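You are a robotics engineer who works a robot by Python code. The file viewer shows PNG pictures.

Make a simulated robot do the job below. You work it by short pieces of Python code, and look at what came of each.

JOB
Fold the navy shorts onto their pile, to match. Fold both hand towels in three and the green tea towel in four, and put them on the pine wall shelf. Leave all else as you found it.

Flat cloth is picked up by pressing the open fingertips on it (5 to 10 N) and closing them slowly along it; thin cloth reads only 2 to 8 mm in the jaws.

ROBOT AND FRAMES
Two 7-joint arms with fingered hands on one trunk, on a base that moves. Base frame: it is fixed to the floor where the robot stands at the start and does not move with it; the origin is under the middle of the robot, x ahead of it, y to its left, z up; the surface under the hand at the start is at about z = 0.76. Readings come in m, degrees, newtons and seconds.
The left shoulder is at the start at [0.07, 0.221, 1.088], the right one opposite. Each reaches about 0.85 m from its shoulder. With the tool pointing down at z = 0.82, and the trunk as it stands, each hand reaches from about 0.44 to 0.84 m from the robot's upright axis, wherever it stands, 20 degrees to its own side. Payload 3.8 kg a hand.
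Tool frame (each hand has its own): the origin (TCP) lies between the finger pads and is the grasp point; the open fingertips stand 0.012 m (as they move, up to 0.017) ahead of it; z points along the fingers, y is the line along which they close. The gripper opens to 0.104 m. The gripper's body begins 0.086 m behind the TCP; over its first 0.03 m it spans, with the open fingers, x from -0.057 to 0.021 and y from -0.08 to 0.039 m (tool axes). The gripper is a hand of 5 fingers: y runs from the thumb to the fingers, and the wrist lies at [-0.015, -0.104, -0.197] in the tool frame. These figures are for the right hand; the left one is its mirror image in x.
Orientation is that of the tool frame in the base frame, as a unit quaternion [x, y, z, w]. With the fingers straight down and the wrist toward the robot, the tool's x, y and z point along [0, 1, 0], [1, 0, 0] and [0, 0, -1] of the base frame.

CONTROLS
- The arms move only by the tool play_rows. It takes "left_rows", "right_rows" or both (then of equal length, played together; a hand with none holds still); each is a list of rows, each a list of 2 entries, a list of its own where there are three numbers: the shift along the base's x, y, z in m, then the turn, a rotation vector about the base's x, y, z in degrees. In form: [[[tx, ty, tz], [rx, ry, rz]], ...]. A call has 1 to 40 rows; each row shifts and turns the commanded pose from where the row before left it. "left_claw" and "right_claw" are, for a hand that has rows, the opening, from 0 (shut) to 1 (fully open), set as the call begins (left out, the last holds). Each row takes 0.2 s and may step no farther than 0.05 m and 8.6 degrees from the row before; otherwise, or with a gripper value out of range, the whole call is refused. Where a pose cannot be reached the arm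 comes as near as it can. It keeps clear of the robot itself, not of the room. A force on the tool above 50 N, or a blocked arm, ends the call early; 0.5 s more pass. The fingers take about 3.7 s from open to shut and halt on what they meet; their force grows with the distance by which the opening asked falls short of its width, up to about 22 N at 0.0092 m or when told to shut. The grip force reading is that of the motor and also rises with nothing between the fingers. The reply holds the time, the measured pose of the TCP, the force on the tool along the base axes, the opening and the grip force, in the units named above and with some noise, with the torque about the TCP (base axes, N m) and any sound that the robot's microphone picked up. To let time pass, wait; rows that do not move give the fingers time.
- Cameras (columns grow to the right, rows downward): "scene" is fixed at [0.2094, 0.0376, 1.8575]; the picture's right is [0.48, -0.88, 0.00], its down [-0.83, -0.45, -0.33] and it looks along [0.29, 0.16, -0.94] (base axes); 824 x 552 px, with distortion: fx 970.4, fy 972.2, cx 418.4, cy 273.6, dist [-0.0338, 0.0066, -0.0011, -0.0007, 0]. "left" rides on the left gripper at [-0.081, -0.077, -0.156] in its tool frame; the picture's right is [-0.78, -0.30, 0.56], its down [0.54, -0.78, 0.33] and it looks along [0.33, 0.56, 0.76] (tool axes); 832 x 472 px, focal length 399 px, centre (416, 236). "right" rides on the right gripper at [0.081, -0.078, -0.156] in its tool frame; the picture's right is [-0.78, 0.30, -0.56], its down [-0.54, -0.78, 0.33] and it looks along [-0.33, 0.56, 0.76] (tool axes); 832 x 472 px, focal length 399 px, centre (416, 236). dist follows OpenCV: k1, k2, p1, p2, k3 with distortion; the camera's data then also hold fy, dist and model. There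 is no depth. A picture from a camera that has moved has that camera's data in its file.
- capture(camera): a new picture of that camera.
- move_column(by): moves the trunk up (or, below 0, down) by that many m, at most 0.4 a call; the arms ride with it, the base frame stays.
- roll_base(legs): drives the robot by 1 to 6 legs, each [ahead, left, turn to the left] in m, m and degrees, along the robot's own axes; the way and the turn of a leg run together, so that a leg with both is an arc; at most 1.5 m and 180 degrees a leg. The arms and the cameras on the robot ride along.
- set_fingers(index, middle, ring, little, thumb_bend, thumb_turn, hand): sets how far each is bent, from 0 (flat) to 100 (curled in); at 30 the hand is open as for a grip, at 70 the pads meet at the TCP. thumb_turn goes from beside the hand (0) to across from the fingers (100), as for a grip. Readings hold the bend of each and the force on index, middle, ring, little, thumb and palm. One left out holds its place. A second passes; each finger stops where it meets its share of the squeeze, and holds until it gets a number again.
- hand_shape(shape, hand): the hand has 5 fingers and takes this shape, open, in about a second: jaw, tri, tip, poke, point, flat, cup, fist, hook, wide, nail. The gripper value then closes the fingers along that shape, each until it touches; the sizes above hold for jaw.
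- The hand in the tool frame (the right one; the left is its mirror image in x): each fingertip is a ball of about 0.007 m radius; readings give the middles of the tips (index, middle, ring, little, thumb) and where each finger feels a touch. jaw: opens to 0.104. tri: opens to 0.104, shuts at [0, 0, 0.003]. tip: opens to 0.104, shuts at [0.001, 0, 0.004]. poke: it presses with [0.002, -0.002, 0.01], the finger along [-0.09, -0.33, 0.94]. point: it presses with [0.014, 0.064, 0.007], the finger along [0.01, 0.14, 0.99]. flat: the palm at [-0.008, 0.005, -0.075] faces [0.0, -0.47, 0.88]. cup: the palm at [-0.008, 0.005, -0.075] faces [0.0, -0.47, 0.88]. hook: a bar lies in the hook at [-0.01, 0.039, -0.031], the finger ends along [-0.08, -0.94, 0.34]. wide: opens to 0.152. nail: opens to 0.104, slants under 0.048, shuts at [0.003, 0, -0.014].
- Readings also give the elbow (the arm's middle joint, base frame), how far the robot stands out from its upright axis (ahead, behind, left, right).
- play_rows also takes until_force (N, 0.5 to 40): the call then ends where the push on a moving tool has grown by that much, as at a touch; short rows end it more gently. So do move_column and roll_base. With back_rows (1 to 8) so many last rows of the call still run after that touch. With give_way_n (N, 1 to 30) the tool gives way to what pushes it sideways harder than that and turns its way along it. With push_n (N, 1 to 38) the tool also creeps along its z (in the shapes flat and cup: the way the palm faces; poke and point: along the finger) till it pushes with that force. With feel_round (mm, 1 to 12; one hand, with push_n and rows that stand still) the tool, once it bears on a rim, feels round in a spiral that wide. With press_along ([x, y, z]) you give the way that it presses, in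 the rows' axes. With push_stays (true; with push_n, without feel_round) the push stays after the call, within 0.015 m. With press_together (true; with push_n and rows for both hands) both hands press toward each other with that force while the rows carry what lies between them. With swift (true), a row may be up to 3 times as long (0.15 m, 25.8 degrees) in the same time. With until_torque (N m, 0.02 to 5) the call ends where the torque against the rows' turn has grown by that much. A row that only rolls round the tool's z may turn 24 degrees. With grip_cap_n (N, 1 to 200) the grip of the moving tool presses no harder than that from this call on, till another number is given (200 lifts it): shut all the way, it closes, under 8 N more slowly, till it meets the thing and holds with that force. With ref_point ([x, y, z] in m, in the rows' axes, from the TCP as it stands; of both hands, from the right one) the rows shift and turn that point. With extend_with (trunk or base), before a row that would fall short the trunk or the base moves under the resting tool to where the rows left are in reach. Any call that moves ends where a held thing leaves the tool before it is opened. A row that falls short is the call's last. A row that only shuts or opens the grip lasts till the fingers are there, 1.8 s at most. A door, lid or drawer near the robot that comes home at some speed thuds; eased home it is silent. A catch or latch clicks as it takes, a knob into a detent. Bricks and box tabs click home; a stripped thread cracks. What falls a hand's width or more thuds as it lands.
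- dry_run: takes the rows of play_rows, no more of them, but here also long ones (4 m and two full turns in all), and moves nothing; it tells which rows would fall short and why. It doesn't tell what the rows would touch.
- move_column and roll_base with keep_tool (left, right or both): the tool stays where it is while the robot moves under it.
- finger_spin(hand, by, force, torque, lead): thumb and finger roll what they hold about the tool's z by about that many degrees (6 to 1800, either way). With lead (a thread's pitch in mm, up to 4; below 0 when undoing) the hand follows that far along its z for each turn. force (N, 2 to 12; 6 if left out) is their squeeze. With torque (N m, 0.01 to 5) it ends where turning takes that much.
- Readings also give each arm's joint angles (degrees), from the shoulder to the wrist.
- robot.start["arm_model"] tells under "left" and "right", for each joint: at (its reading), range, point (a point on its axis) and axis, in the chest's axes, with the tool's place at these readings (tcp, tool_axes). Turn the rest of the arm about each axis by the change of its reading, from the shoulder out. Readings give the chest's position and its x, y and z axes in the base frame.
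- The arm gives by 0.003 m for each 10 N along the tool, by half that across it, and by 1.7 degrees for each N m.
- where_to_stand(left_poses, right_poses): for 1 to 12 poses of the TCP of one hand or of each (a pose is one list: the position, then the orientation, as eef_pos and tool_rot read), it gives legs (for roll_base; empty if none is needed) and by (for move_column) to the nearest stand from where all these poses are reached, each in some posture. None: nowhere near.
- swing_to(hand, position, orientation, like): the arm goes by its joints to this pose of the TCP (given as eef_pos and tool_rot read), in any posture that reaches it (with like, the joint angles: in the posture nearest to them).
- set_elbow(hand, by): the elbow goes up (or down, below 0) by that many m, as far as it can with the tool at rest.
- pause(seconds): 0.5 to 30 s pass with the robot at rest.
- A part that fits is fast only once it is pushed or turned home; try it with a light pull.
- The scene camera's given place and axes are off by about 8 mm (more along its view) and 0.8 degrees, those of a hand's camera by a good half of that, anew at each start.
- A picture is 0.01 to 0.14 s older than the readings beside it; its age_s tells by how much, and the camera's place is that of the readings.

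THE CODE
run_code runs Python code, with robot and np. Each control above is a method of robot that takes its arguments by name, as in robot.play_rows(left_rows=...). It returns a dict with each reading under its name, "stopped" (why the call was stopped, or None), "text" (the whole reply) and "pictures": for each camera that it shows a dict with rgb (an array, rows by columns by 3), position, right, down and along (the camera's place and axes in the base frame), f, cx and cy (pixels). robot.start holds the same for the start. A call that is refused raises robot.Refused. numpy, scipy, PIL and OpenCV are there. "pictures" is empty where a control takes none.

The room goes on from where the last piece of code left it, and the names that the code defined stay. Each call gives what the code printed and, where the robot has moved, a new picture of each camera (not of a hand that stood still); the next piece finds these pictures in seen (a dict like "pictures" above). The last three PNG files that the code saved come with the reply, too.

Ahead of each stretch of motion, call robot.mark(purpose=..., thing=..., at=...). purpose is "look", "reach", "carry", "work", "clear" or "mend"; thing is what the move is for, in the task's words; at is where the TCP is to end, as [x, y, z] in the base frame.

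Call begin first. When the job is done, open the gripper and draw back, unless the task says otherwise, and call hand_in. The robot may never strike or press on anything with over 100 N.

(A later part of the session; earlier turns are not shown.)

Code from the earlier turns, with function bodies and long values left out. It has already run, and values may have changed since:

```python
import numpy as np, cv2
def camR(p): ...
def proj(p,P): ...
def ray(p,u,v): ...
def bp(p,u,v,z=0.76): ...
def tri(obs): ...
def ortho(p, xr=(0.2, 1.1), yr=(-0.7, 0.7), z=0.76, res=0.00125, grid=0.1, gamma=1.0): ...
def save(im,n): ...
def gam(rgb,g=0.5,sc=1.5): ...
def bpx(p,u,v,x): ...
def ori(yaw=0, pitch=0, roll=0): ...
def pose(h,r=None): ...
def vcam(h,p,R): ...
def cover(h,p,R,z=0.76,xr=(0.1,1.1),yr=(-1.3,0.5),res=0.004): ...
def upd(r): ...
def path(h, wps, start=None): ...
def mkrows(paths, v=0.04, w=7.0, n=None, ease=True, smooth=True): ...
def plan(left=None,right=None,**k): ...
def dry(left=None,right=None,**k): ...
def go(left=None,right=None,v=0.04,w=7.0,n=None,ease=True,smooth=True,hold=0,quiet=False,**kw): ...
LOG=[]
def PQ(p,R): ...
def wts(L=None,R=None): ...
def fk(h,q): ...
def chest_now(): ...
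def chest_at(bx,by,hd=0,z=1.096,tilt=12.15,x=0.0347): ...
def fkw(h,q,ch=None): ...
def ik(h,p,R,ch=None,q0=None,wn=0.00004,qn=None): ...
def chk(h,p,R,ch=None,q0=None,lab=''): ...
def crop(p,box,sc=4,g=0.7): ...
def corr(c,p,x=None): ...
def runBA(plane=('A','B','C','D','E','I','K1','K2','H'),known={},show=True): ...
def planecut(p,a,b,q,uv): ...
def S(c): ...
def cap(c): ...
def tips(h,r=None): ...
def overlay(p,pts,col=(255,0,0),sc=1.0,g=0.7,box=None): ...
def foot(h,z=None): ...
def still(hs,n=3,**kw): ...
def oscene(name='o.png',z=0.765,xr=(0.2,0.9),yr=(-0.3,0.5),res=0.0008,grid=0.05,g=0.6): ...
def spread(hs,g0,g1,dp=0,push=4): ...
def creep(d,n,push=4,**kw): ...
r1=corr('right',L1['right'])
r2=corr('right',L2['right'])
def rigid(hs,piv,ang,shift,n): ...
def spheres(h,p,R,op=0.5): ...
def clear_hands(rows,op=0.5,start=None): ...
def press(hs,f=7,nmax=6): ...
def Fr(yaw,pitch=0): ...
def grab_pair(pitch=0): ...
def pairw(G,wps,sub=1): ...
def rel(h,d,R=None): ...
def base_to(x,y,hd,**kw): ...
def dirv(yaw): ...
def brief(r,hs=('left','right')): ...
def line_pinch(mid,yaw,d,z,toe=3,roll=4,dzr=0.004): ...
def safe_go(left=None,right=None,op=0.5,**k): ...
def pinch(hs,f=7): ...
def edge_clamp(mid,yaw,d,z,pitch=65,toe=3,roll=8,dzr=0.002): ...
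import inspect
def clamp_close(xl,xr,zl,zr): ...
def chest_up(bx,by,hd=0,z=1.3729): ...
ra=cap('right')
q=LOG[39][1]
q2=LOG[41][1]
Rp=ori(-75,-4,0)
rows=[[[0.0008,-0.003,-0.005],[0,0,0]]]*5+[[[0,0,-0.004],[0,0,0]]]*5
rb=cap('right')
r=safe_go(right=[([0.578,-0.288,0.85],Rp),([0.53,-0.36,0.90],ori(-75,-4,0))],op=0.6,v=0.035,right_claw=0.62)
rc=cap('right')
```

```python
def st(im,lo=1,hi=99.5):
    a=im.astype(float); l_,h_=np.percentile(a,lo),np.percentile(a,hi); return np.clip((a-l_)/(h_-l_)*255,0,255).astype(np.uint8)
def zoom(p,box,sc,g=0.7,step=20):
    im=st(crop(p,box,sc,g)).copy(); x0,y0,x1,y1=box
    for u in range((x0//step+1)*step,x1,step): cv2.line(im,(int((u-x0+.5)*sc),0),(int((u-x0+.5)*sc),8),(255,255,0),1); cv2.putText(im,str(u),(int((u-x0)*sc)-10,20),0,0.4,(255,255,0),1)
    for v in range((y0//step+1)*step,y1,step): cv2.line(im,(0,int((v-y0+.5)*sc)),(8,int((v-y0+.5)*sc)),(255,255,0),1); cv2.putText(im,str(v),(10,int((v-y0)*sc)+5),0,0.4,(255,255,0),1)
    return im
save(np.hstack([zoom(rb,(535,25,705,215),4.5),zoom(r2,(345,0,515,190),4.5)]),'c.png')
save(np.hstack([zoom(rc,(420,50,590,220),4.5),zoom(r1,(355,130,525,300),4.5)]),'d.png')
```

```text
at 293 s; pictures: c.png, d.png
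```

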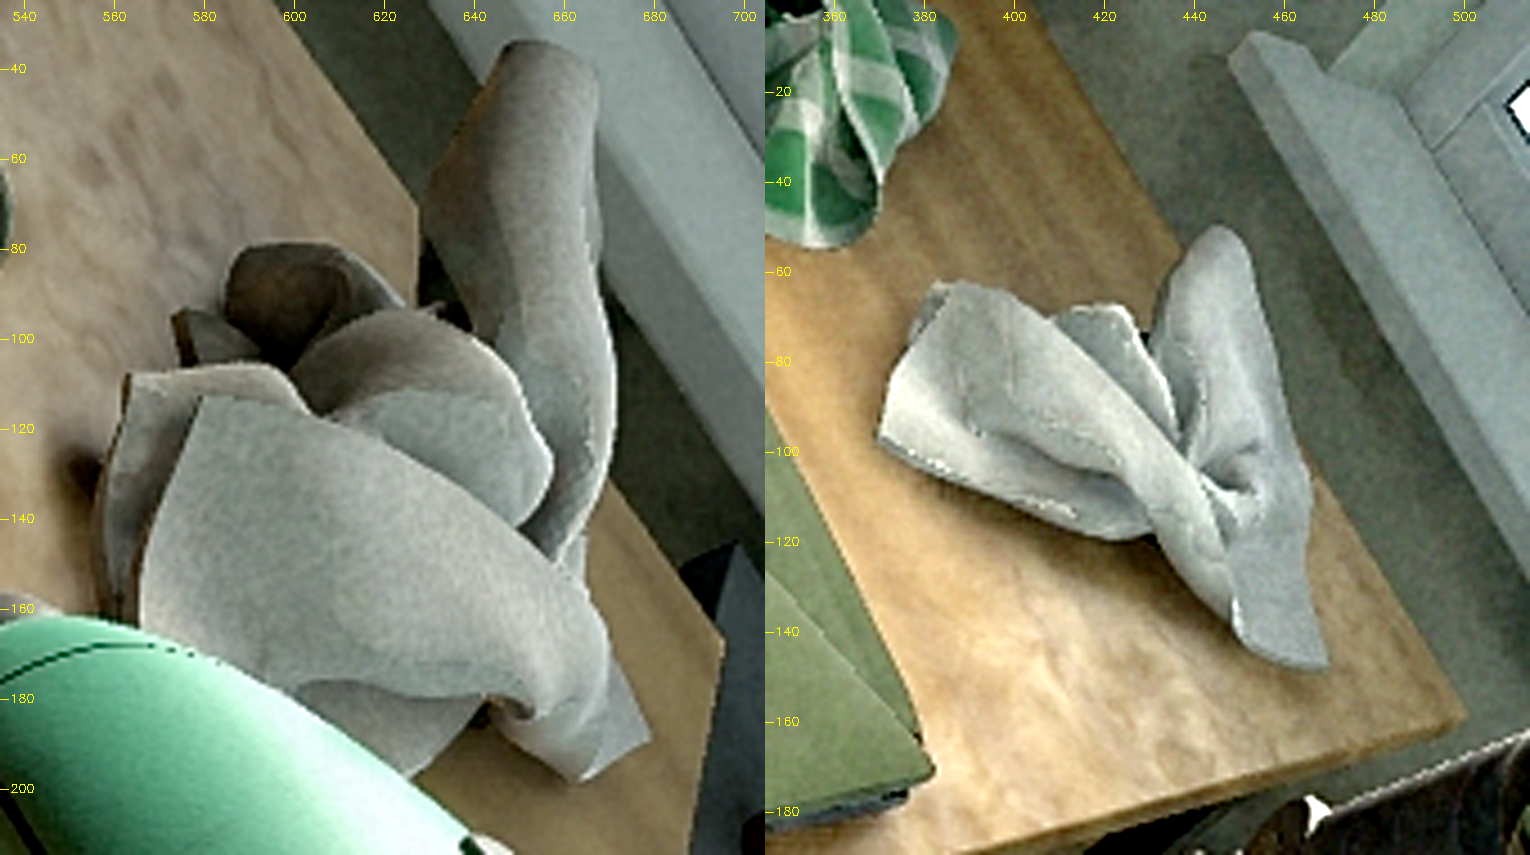

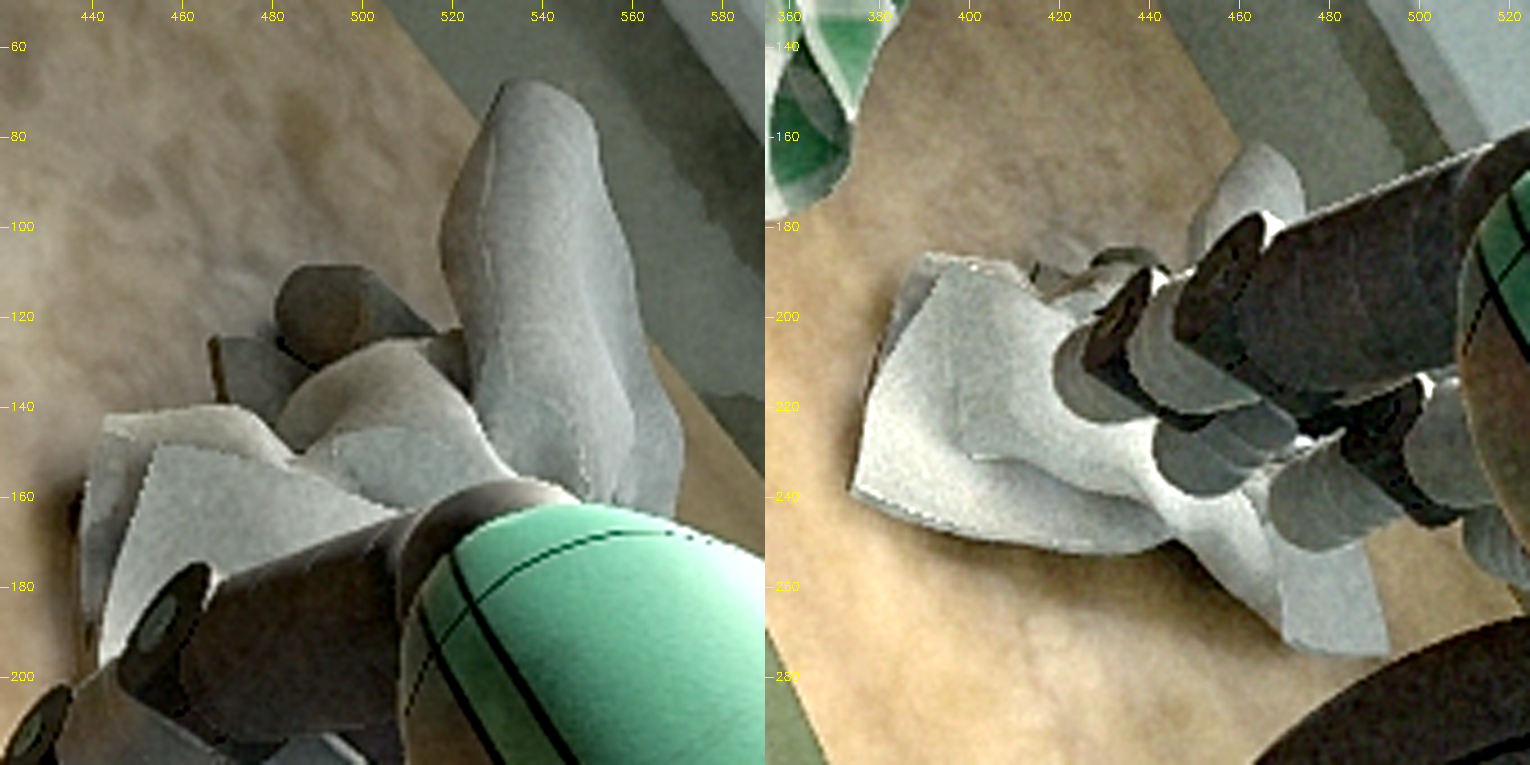

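```python
print('Ca',tri([(rb,579,113),(rc,454,149),(r1,394,190),(r2,385,65)]))
print('Cb',tri([(rb,563,108),(rc,442.5,142),(r1,389,186),(r2,382,63)]))
print('Ca2',tri([(rb,579,113),(rc,454,149)]),'Cb2',tri([(rb,563,108),(rc,442.5,142)]))
print('Cc',tri([(rb,574,94),(rc,466.5,125),(r1,415,188)]))
print('Cd',tri([(rb,679,189),(r1,493,275),(r2,470,148)]))
print('Cd2',tri([(rb,664,198),(r1,470,272),(r2,450,143)]))
print('peak',tri([(rb,655,34),(rc,537,68),(r1,463,162),(r2,446,50)]))
print('fold',tri([(r1,374,238),(r2,370,97)]))
print('loop',tri([(rb,600,79),(rc,492,109)]))
print('mid',tri([(rb,625,94),(rc,508,125)]), tri([(rb,590,106),(rc,468,140)]))
```

```text
Ca (array([ 0.54894642, -0.57055914,  0.78600198]), [array([-0.2,  0.7]), array([ 1.1, -1.5]), array([-1. ,  0.5]), array([ 0.2, -0.1])])
Cb (array([ 0.56090712, -0.57539587,  0.77613851]), [array([ 1.5, -1.1]), array([ 1.3, -1.7]), array([-0.9,  0.7]), array([-0.8,  0.6])])
Ca2 (array([ 0.54990457, -0.56542521,  0.78880167]), [array([0.2, 0.9]), array([-0.2, -0.8])]) Cb2 (array([ 0.56081471, -0.57385851,  0.77498785]), [array([0.1, 0.3]), array([-0.1, -0.3])])
Cc (array([ 0.55273509, -0.64442114,  0.75802569]), [array([ 0.7, -0.6]), array([ 1.9, -2.6]), array([-2. ,  1.7])])
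Cd (array([ 0.36070603, -0.71008247,  0.76572343]), [array([ 2.2, -2. ]), array([-0.2,  0.4]), array([-1. ,  0.9])])
Cd2 (array([ 0.38261222, -0.66130556,  0.76388334]), [array([ 0.1, -1.3]), array([0.3, 1.5]), array([-0.4, -0.5])])
peak (array([ 0.54853471, -0.70035087,  0.83490311]), [array([ 1.4, -1.3]), array([ 2.9, -3.5]), array([0.2, 1. ]), array([-2.3,  1.4])])
fold (array([ 0.4938564 , -0.51219579,  0.76372388]), [array([ 0.3, -0. ]), array([-0.2, -0. ])])
loop (array([ 0.54638521, -0.66511581,  0.77911954]), [array([0.1, 0.3]), array([-0.1, -0.3])])
mid (array([ 0.52566526, -0.63562322,  0.80302795]), [array([-0. , -0.1]), array([0. , 0.1])]) (array([ 0.54536427, -0.58694549,  0.7906644 ]), [array([0.1, 0.4]), array([-0.1, -0.4])])
at 293 s; pictures: none, as the robot has not moved
```

```python
def cam_at(h,p,R,ref=None):
    ref=ref or cap(h); p0,R0_=pose(h); T=R*R0_.inv(); c=dict(ref)
    c['position']=np.array(p)+T.apply(np.array(ref['position'])-p0)
    for k in('right','down','along'): c[k]=T.apply(ref[k])
    return c
pts=np.array([[0.361,-0.71,0.766],[0.383,-0.661,0.764],[0.45,-0.75,0.77],[0.549,-0.568,0.787],[0.549,-0.70,0.835]])
for P_,y_ in (([0.345,-0.68,0.87],-75),([0.345,-0.70,0.87],-90),([0.34,-0.70,0.86],-50),([0.36,-0.64,0.88],-100)):
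    c=cam_at('right',P_,ori(y_,0,0),rc); print(P_,y_,proj(c,pts).round().tolist()); chk('right',P_,ori(y_,0,0))
chk('right',[0.39,-0.70,0.778],ori(-114,0,0)); chk('right',[0.39,-0.70,0.778],ori(-24,0,0)); chk('right',[0.39,-0.70,0.778],ori(-100,0,0))
print(robot.start['arm_model']['right'])
```

```text
[0.345, -0.68, 0.87] -75 [[341.0, 285.0], [269.0, 315.0], [290.0, 160.0], [-230.0, 185.0], [111.0, -6.0]]
 r [ 0.345 -0.68   0.87 ] err 0.000 0.0 q [ 21  63  13  89  27 -94  61] el [-0.   -0.52  0.97] wr [ 0.3  -0.58  1.07]
[0.345, -0.7, 0.87] -90 [[317.0, 308.0], [249.0, 364.0], [228.0, 188.0], [-448.0, 425.0], [-63.0, 58.0]]
 r [ 0.345 -0.7    0.87 ] err 0.000 0.0 q [ 36  75 -13  81  37 -94  80] el [ 0.01 -0.54  1.02] wr [ 0.33 -0.6   1.07]
[0.34, -0.7, 0.86] -50 [[338.0, 295.0], [254.0, 291.0], [340.0, 166.0], [-70.0, 12.0], [246.0, -28.0]]
 r [ 0.34 -0.7   0.86] err 0.000 0.0 q [ 19  52  30  88  28 -84  24] el [-0.01 -0.49  0.92] wr [ 0.26 -0.63  1.06]
[0.36, -0.64, 0.88] -100 [[349.0, 245.0], [303.0, 296.0], [255.0, 149.0], [-177.0, 374.0], [24.0, 52.0]]
 r [ 0.36 -0.64  0.88] err 0.000 0.0 q [  66   76  -48   84   44 -103   99] el [ 0.04 -0.53  1.05] wr [ 0.36 -0.53  1.08]
 r [ 0.39  -0.7    0.778] err 0.000 0.0 q [ 59  47 -19  47   8 -96  90] el [ 0.12 -0.46  0.97] wr [ 0.42 -0.6   0.98]
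 r [ 0.39  -0.7    0.778] err 0.000 0.0 q [ 24  56  15  68  50 -63  -4] el [ 0.01 -0.5   0.94] wr [ 0.29 -0.67  0.98]
 r [ 0.39  -0.7    0.778] err 0.000 0.0 q [ 49  51 -13  58  11 -92  80] el [ 0.09 -0.48  0.95] wr [ 0.39 -0.59  0.98]
{'at': [77.89, 26.62, -45.86, 101.87, 39.01, -102.01, 47.12], 'range': [[-66.0, 170.0], [-23.0, 147.0], [-147.0, 147.0], [2.0, 144.0], [-164.0, 164.0], [-115.0, 115.0], [-172.0, 172.0]], 'point': [[0.0397, -0.1521, 0.0002], [0.0397, -0.2212, 0.0002], [0.1162, -0.2604, -0.0162], [0.3086, -0.333, -0.0364], [0.3651, -0.2665, 0.029], [0.4254, -0.1059, 0.1715], [0.4673, -0.1059, 0.1359]], 'axis': [[0.0, -1.0, 0.0], [-0.2096, 0.0, -0.9778], [0.8742, -0.448, -0.1874], [-0.1547, -0.6227, 0.767], [0.2707, 0.7199, 0.6391], [0.4778, -0.6768, 0.5601], [0.7611, 0.0005, -0.6486]], 'slides': [False, False, False, False, False, False, False], 'tcp': [0.5702, -0.091, 0.0017], 'tool_axes': [[-0.0037, 1.0, -0.0035], [0.9761, 0.0043, 0.2175], [0.2175, -0.0026, -0.9761]]}
at 293 s; pictures: none, as the robot has not moved
```

```python
robot.mark(purpose='reach',thing='grey hand towel, flat corner',at=[0.36,-0.68,0.86])
r=safe_go(right=[([0.44,-0.53,0.91],ori(-72,0,0)),([0.355,-0.675,0.865],ori(-68,0,0))],op=0.62,v=0.04)
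rd=cap('right')
save(zoom(rd,(0,0,520,420),2.5,step=40),'c.png')
save(ortho(rd,xr=(0.3,0.62),yr=(-0.82,-0.5),z=0.768,res=0.0004,grid=0.025,gamma=0.7),'o.png')
```

```text
hand-hand min 0.253 (row 0), shelf min 0.049 (row 0)
t=295.4 stopped=None
 r: p=[0.3552, -0.6755, 0.865] ypr=(-68,-0,-0) F=[0.1, -0.4, -0.2] gap=0.0647 g=0.1 ff=[0.0, 0.0, 0.0, 0.0, 0.0, 0.0] el=[0.0341, -0.472, 0.9088]
at 295 s; pictures: scene, right, c.png, o.png
```

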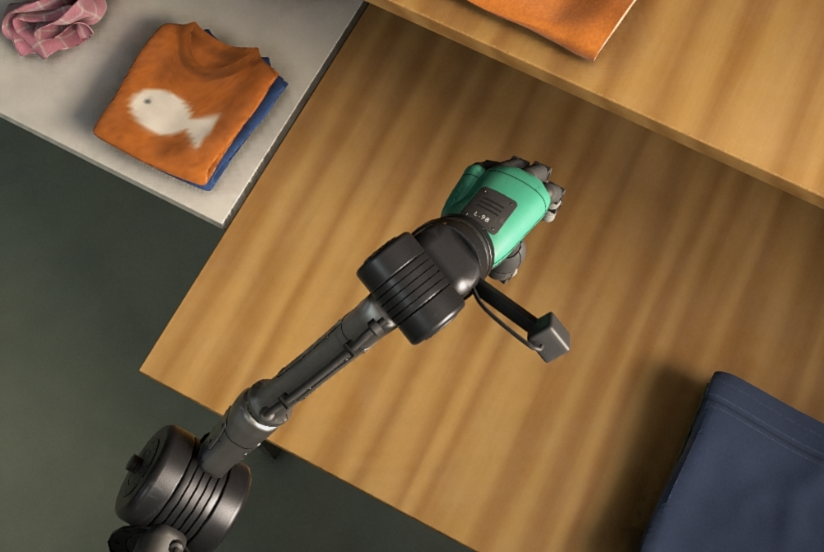

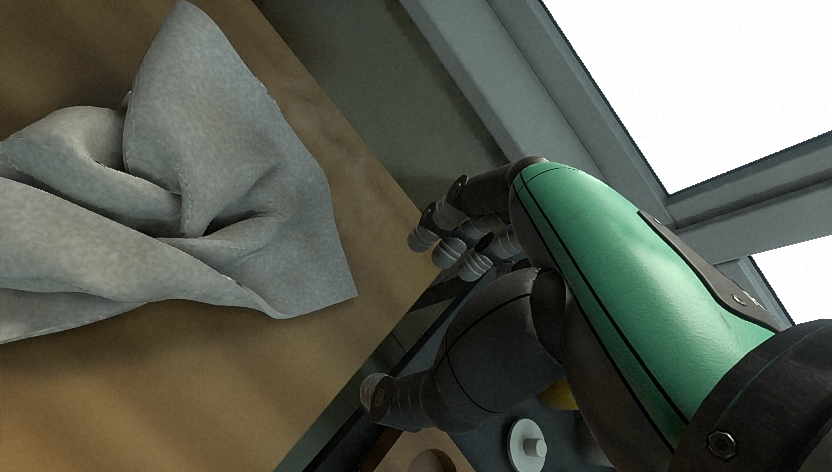

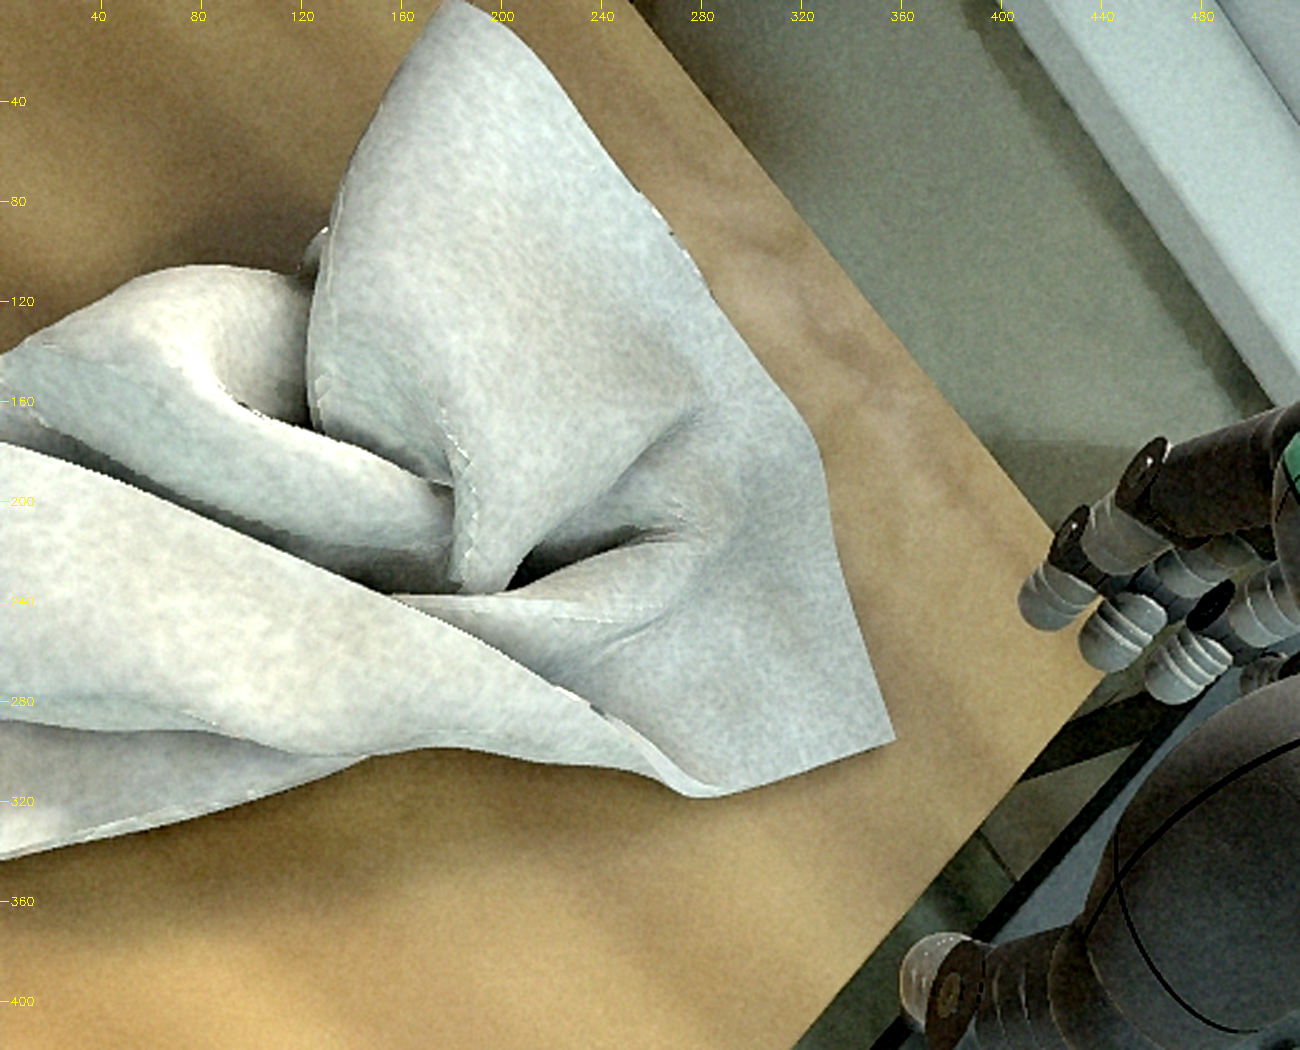

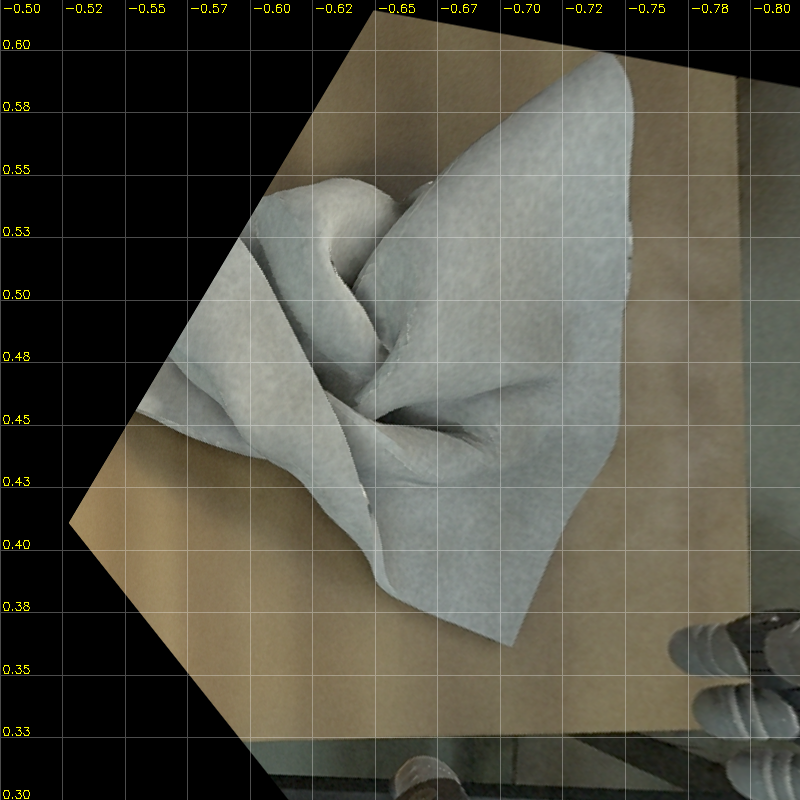

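```python
print(tri([(rd,357,296),(rb,679,189),(r1,493,275),(r2,470,148)]), bp(rd,357,296,0.765), bp(rd,285,318,0.765))
Rg=ori(-24,0,0)
robot.mark(purpose='reach',thing='grey hand towel, flat corner',at=[0.408,-0.693,0.777])
r=safe_go(right=[([0.395,-0.69,0.825],ori(-32,0,0)),([0.407,-0.693,0.786],Rg)],op=0.62,v=0.02,w=7)
re_=cap('right'); print(tips('right'))
save(zoom(re_,(150,130,550,472),2.5,step=40),'c.png')
```

```text
(array([ 0.36105589, -0.70639827,  0.76718547]), [array([ 2.5, -1.8]), array([ 2.8, -1. ]), array([-0.8,  0.6]), array([-1.6,  0.5])]) [ 0.36099491 -0.70514603  0.765     ] [ 0.38246646 -0.65658485  0.765     ]
hand-hand min 0.561 (row 0), shelf min 0.049 (row 0)
t=297.6 stopped=None
 r: p=[0.4069, -0.6922, 0.7858] ypr=(-24,-0,0) F=[-0.2, -0.4, -0.3] gap=0.0647 g=0.1 ff=[0.1, 0.0, 0.0, 0.1, 0.0, 0.1] el=[0.0428, -0.477, 0.9198]
[[ 0.44479664 -0.70258047  0.78177128]
 [ 0.43813778 -0.71702171  0.78154755]
 [ 0.43240787 -0.73264127  0.78521466]
 [ 0.42766034 -0.74837721  0.79647659]
 [ 0.36980533 -0.67615451  0.78334687]]
at 298 s; pictures: scene, right, c.png
```

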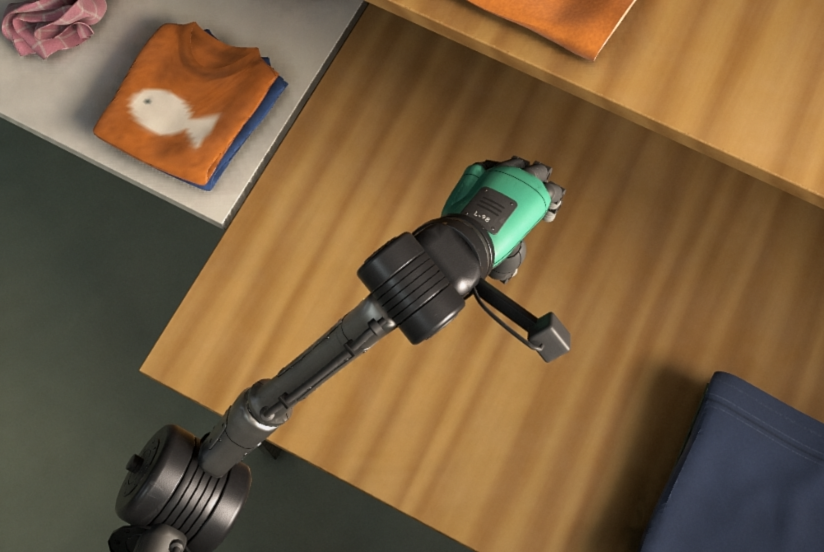

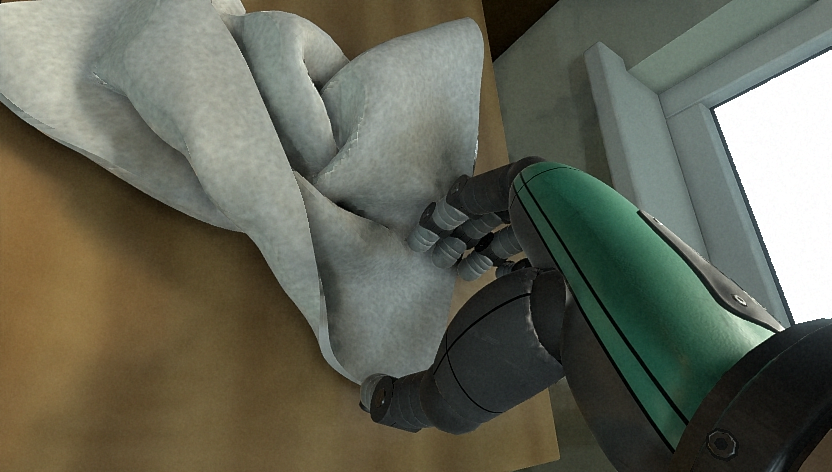

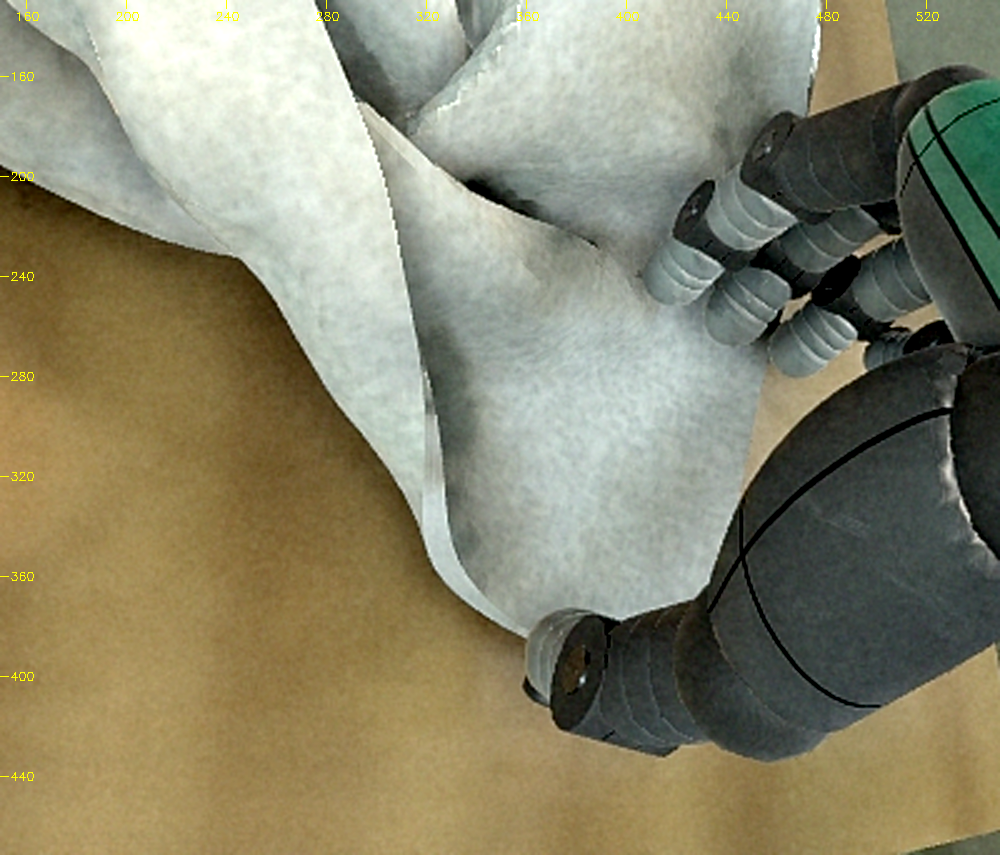

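```python
r=pinch(['right'],7)
re_=cap('right')
save(zoom(re_,(150,130,550,472),2.5,step=40),'c.png')
```

```text
t=300.0 stopped=None
 r: p=[0.4073, -0.693, 0.7755] ypr=(-24,1,0) F=[-0.3, 0.8, 5.7] gap=0.0642 g=0.1 ff=[0.1, 0.1, 0.0, 0.0, 0.1, 0.0] el=[0.041, -0.474, 0.916]
t=305.0 stopped=None
 r: p=[0.4062, -0.6926, 0.7735] ypr=(-24,0,-0) F=[-0.6, -0.1, 6.7] gap=0.0036 g=22.5 ff=[0.0, 0.0, 0.1, 0.0, 0.1, 0.0] el=[0.041, -0.474, 0.916]
at 305 s; pictures: scene, right, c.png
```

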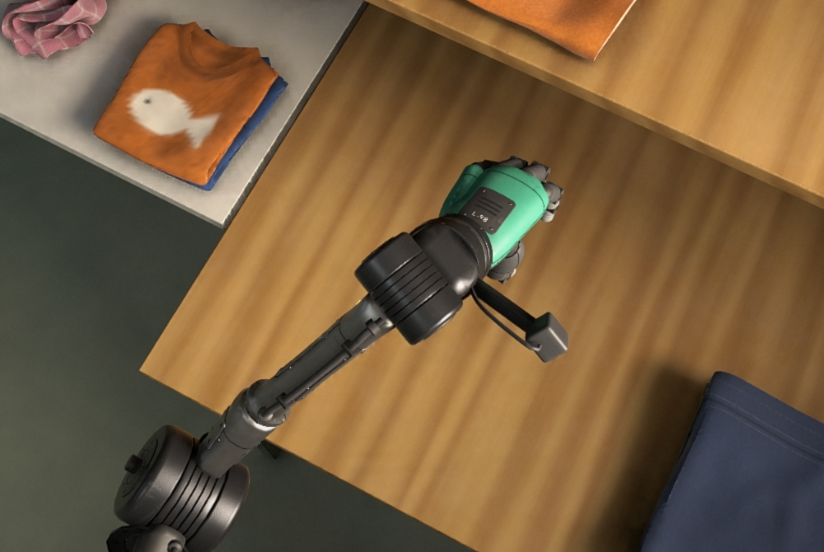

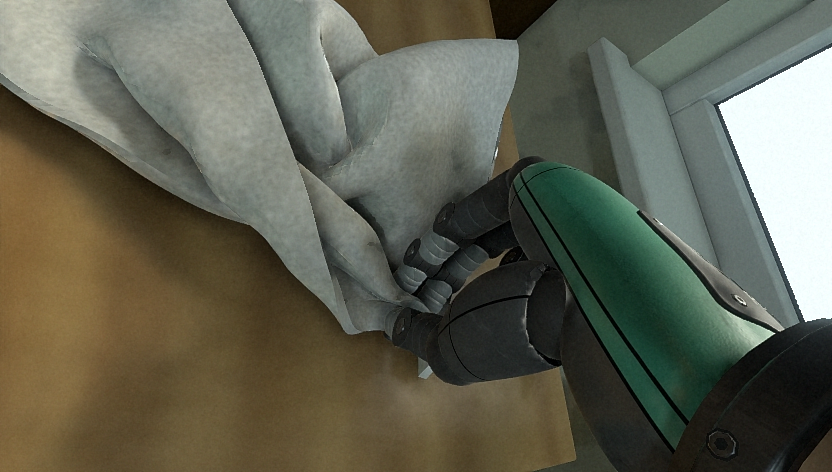

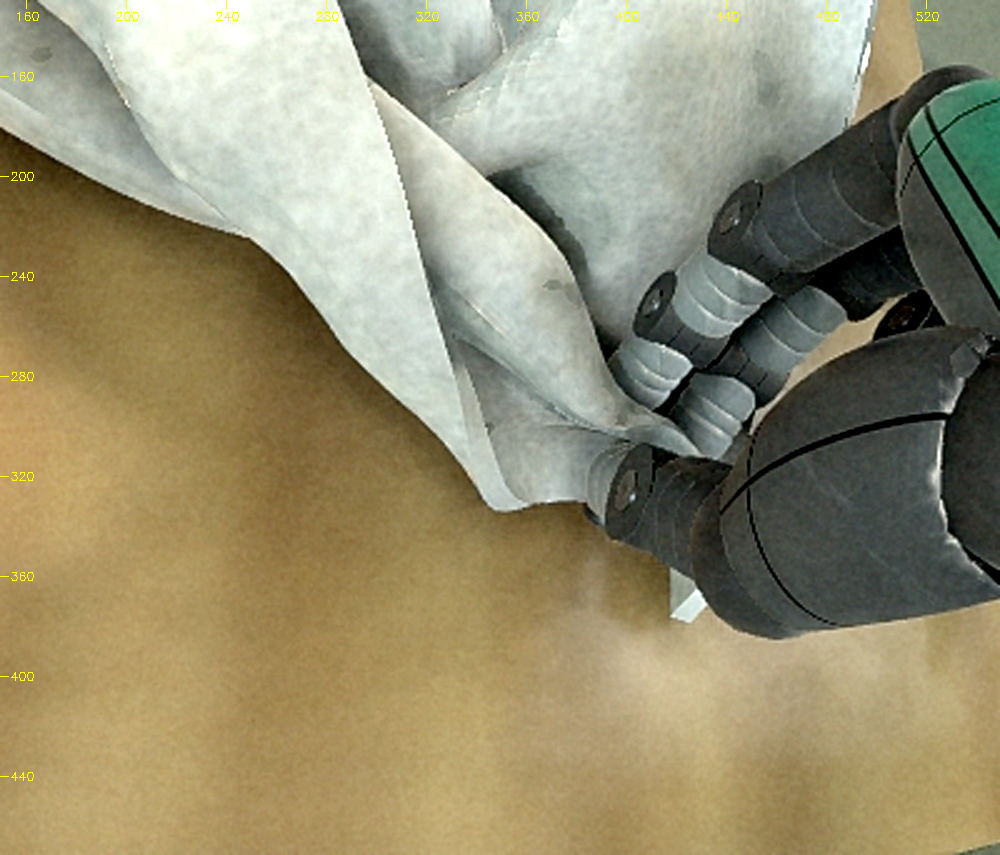

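```python
robot.mark(purpose='carry',thing='grey hand towel to the free part of the table',at=[0.44,0.08,1.32])
r=safe_go(right=[([0.41,-0.69,0.82],ori(-24,5,0)),([0.46,-0.63,1.02],ori(-24,30,0)),([0.48,-0.585,1.25],ori(-20,55,0)),([0.49,-0.54,1.34],ori(-15,62,0))],op=0,v=0.035,hold=2)
l=cap('left'); rr=cap('right')
save(np.vstack([gam(l['rgb'],0.7,1),gam(rr['rgb'],0.7,1)]),'h.png')
```

```text
hand-hand min 0.440 (row 18), shelf min 0.058 (row 0)
t=309.5 stopped=None
 r: p=[0.4906, -0.5402, 1.3355] ypr=(-15,62,0) F=[0.1, -0.3, -0.8] gap=0.0026 g=21.9 ff=[0.0, 0.0, 0.1, 0.1, 0.0, 0.0] el=[0.135, -0.477, 1.0379]
at 310 s; pictures: scene, right, h.png
```

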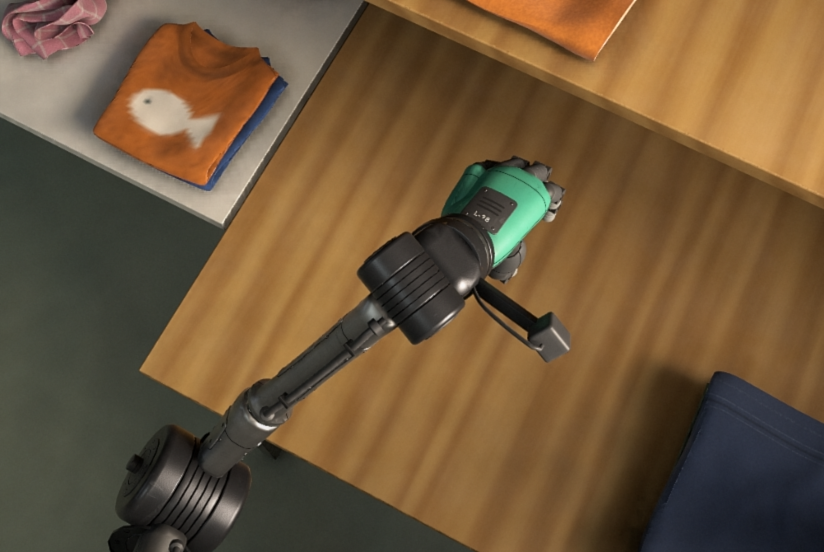

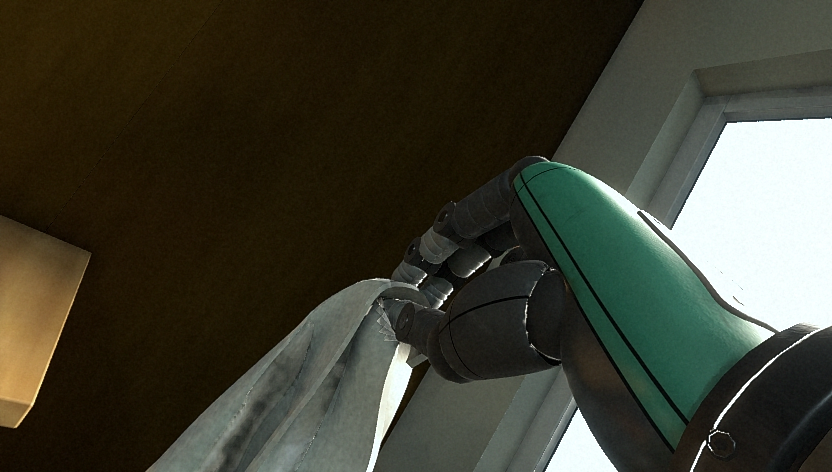

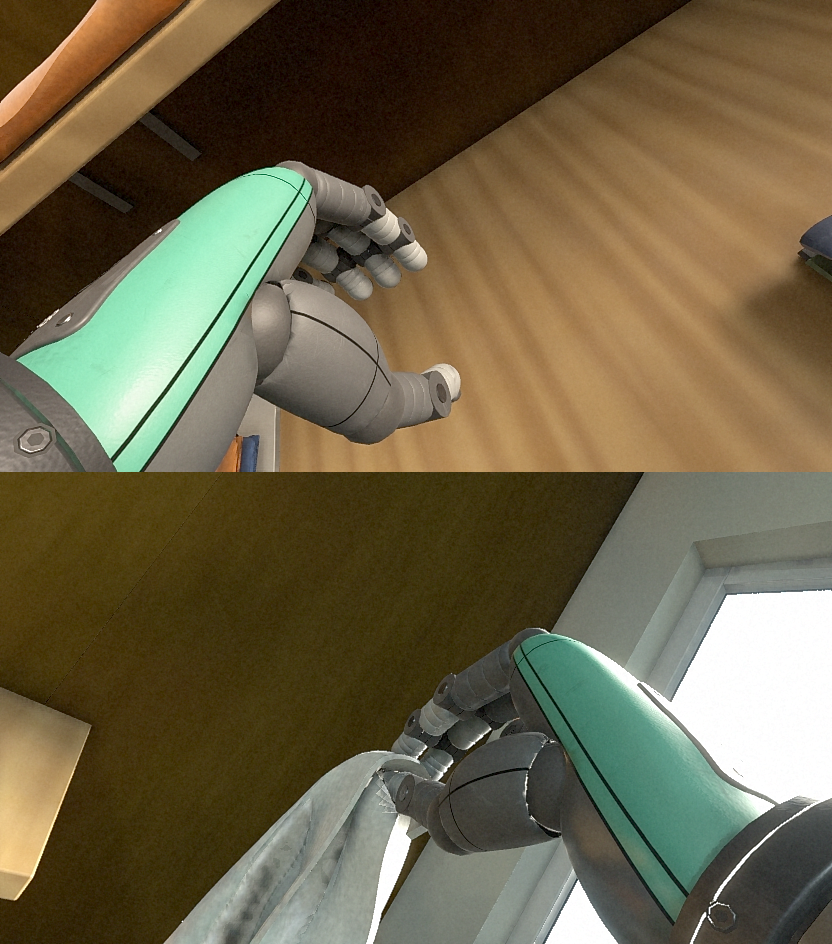

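```python
r=safe_go(left=[([0.52,0.12,1.03],ori(-25,35,-3)),([0.51,0.13,1.03],ori(-42,52,0))],right=[([0.535,-0.35,1.338],ori(-4,62,0)),([0.56,-0.16,1.335],ori(8,60,0))],op=0.45,v=0.03,w=6)
la=cap('left')
r=base_to(-0.24,0.187,0)
still(['right'],3)
l=cap('left'); rr=cap('right'); p=cap('scene')
save(np.vstack([gam(la['rgb'],0.7,1),gam(l['rgb'],0.7,1)]),'h.png')
```

```text
hand-hand min 0.319 (row 13), shelf min 0.054 (row 0)
t=317.5 stopped=None
 l: p=[0.5093, 0.1302, 1.0298] ypr=(-42,52,-0) F=[-0.1, -0.4, 0.2] gap=0.0458 g=0.0 ff=[0.0, 0.0, 0.0, 0.0, 0.1, 0.0] el=[0.0939, 0.323, 0.8731]
 r: p=[0.5606, -0.16, 1.335] ypr=(8,60,-0) F=[-0.2, -0.4, -0.6] gap=0.0026 g=21.6 ff=[0.0, 0.0, 0.0, 0.0, 0.0, 0.0] el=[0.2321, -0.3269, 1.057]
t=320.5 stopped=None
 l: p=[0.3917, 0.356, 1.0305] ypr=(-42,52,-0) F=[-0.1, -0.1, 0.5] gap=0.0458 g=0.2 ff=[0.1, 0.1, 0.1, 0.0, 0.0, 0.1] el=[-0.024, 0.5472, 0.873]
 r: p=[0.4431, 0.0662, 1.3354] ypr=(8,60,-0) F=[0.2, -0.3, -0.9] gap=0.0026 g=21.8 ff=[0.0, 0.0, 0.0, 0.0, 0.0, 0.1] el=[0.115, -0.1021, 1.0578]
base [-0.2361, 0.1904, -0.4] [0.71, 0.36, 0.43, 0.36]
t=321.4 stopped=None
 r: p=[0.4437, 0.0646, 1.335] ypr=(8,60,-0) F=[0.3, -0.5, -0.7] gap=0.0026 g=22.3 ff=[0.1, 0.0, 0.1, 0.0, 0.0, 0.0] el=[0.115, -0.1021, 1.0578]
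at 322 s; pictures: scene, right, left, h.png
```

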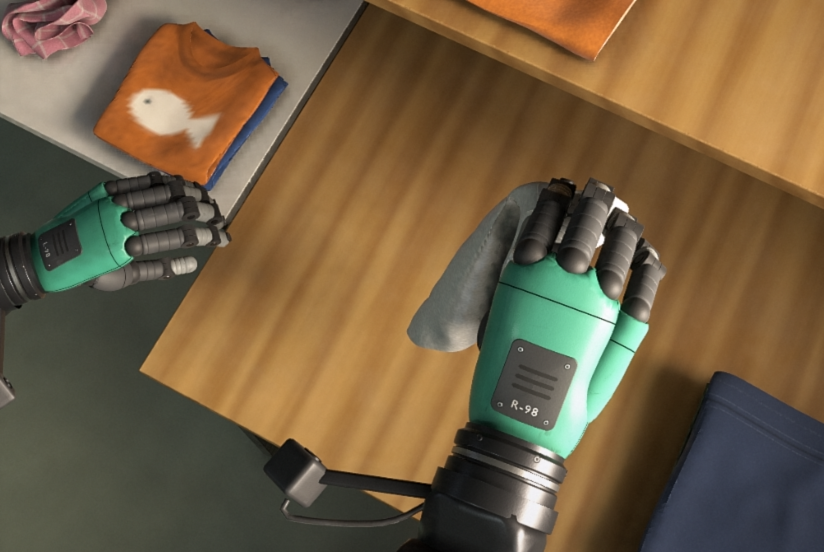

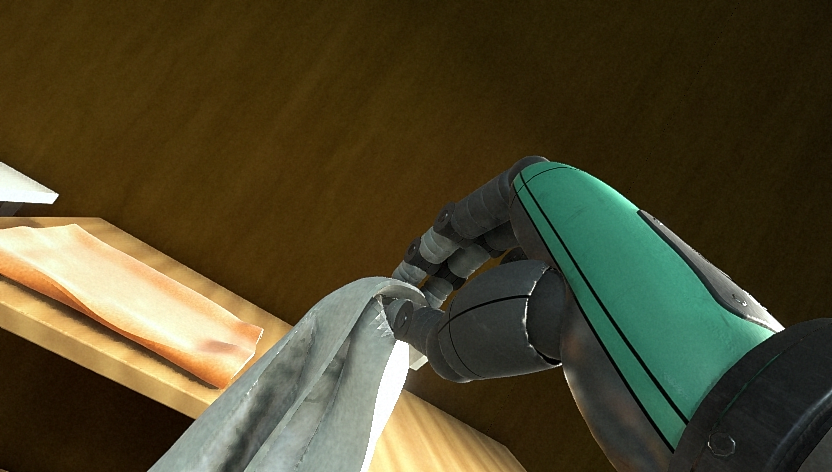

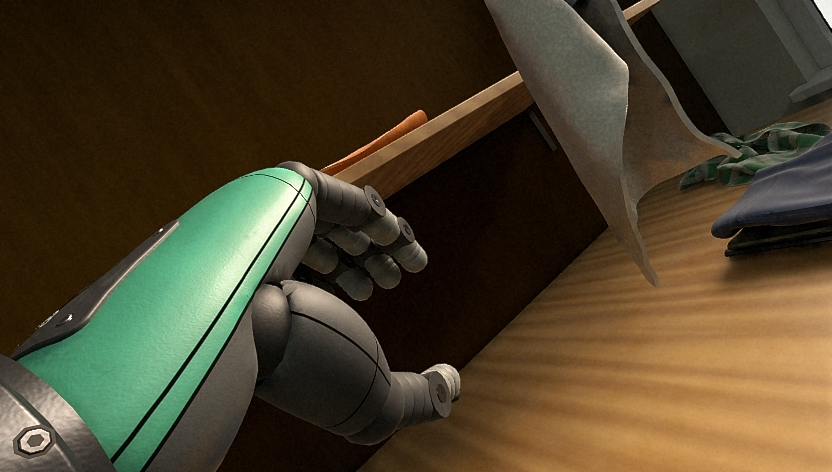

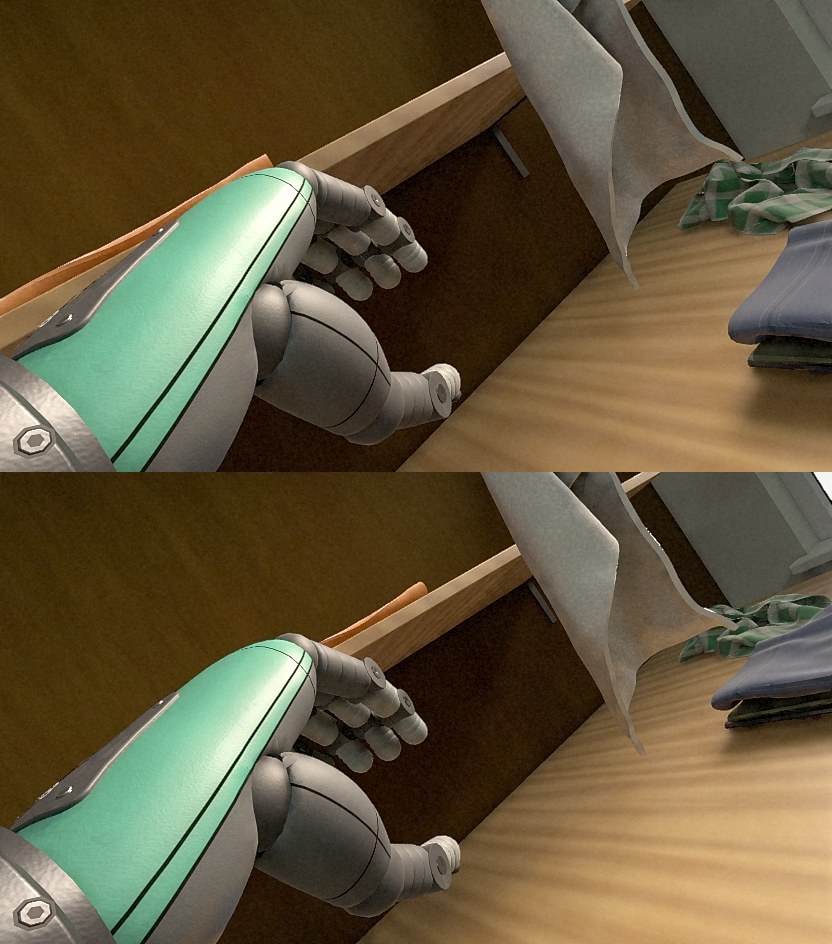

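```python
l=cap('left'); p=cap('scene'); l2=cap('left')
save(np.hstack([zoom(l,(470,0,780,310),2.8),zoom(p,(380,160,580,377),4)]),'c.png')
print(np.abs(l['rgb'].astype(int)-l2['rgb']).mean())
```

```text
9.211171773142112
at 327 s; pictures: c.png
```

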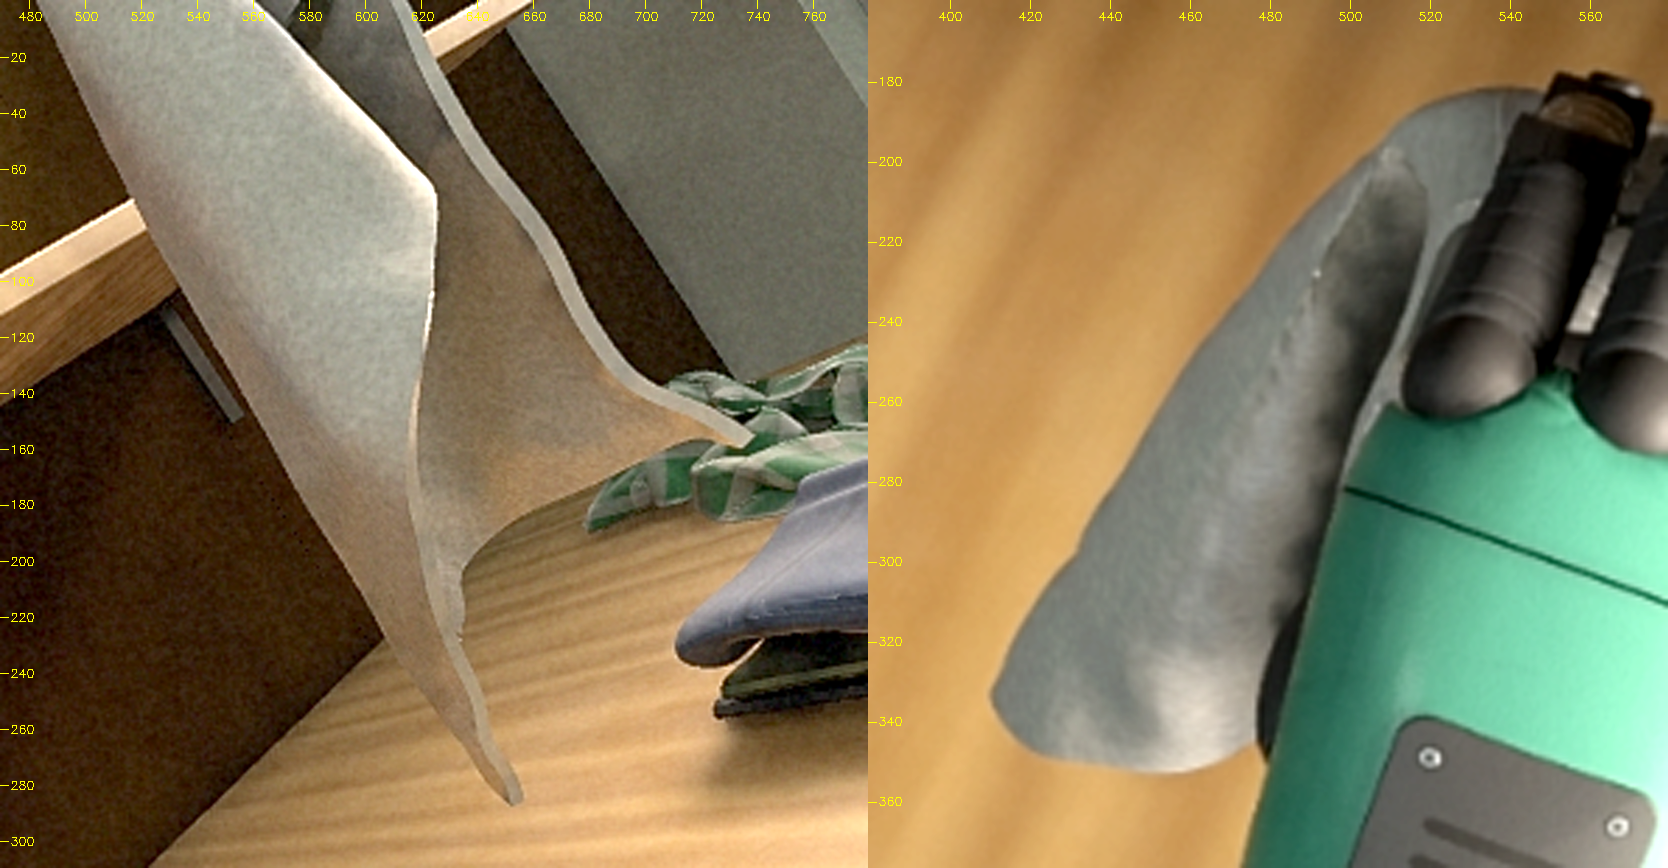

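```python
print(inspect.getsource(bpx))
def bpy(p,u,v,y):
    a=bp(p,u,v,0.0); o=np.array(p['position']); d=a-o
    t=(y-o[1])/d[1]; return o+t*d
def ray(p,u,v):
    d=np.array(p['along'])+np.array(p['right'])*(u-p['cx'])/p['f']+np.array(p['down'])*(v-p['cy'])/p['f']; return np.array(p['position']),d/np.linalg.norm(d)
def bpy(p,u,v,y):
    o,d=ray(p,u,v); return o+d*(y-o[1])/d[1]
for n,uv in (('Ca?',(625,68)),('low',(653,287)),('Cc',(738,157))):
    print(n,[bpy(l,*uv,y).round(3) for y in (0.12,0.08,0.04,0.0)])
for uv in ((410,335),(450,352),(478,346)):
    print(uv,[bp(p,*uv,z).round(3) for z in (1.15,1.1,1.05,1.0,0.95)])
print(l['position'])
```

```text
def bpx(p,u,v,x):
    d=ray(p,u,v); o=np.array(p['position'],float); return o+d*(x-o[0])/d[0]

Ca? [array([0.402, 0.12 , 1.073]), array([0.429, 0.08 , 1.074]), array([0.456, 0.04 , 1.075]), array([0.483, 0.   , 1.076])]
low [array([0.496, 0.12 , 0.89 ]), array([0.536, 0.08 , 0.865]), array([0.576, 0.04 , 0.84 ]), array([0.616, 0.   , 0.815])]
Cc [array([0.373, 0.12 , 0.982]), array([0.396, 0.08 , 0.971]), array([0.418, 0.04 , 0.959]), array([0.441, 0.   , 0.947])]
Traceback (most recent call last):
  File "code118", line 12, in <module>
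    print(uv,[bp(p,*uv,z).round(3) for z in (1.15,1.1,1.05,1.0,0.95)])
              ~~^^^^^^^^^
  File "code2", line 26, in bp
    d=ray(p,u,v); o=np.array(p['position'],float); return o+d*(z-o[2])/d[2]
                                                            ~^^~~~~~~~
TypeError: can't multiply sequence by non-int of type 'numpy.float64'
at 327 s; pictures: none, as the robot has not moved
```

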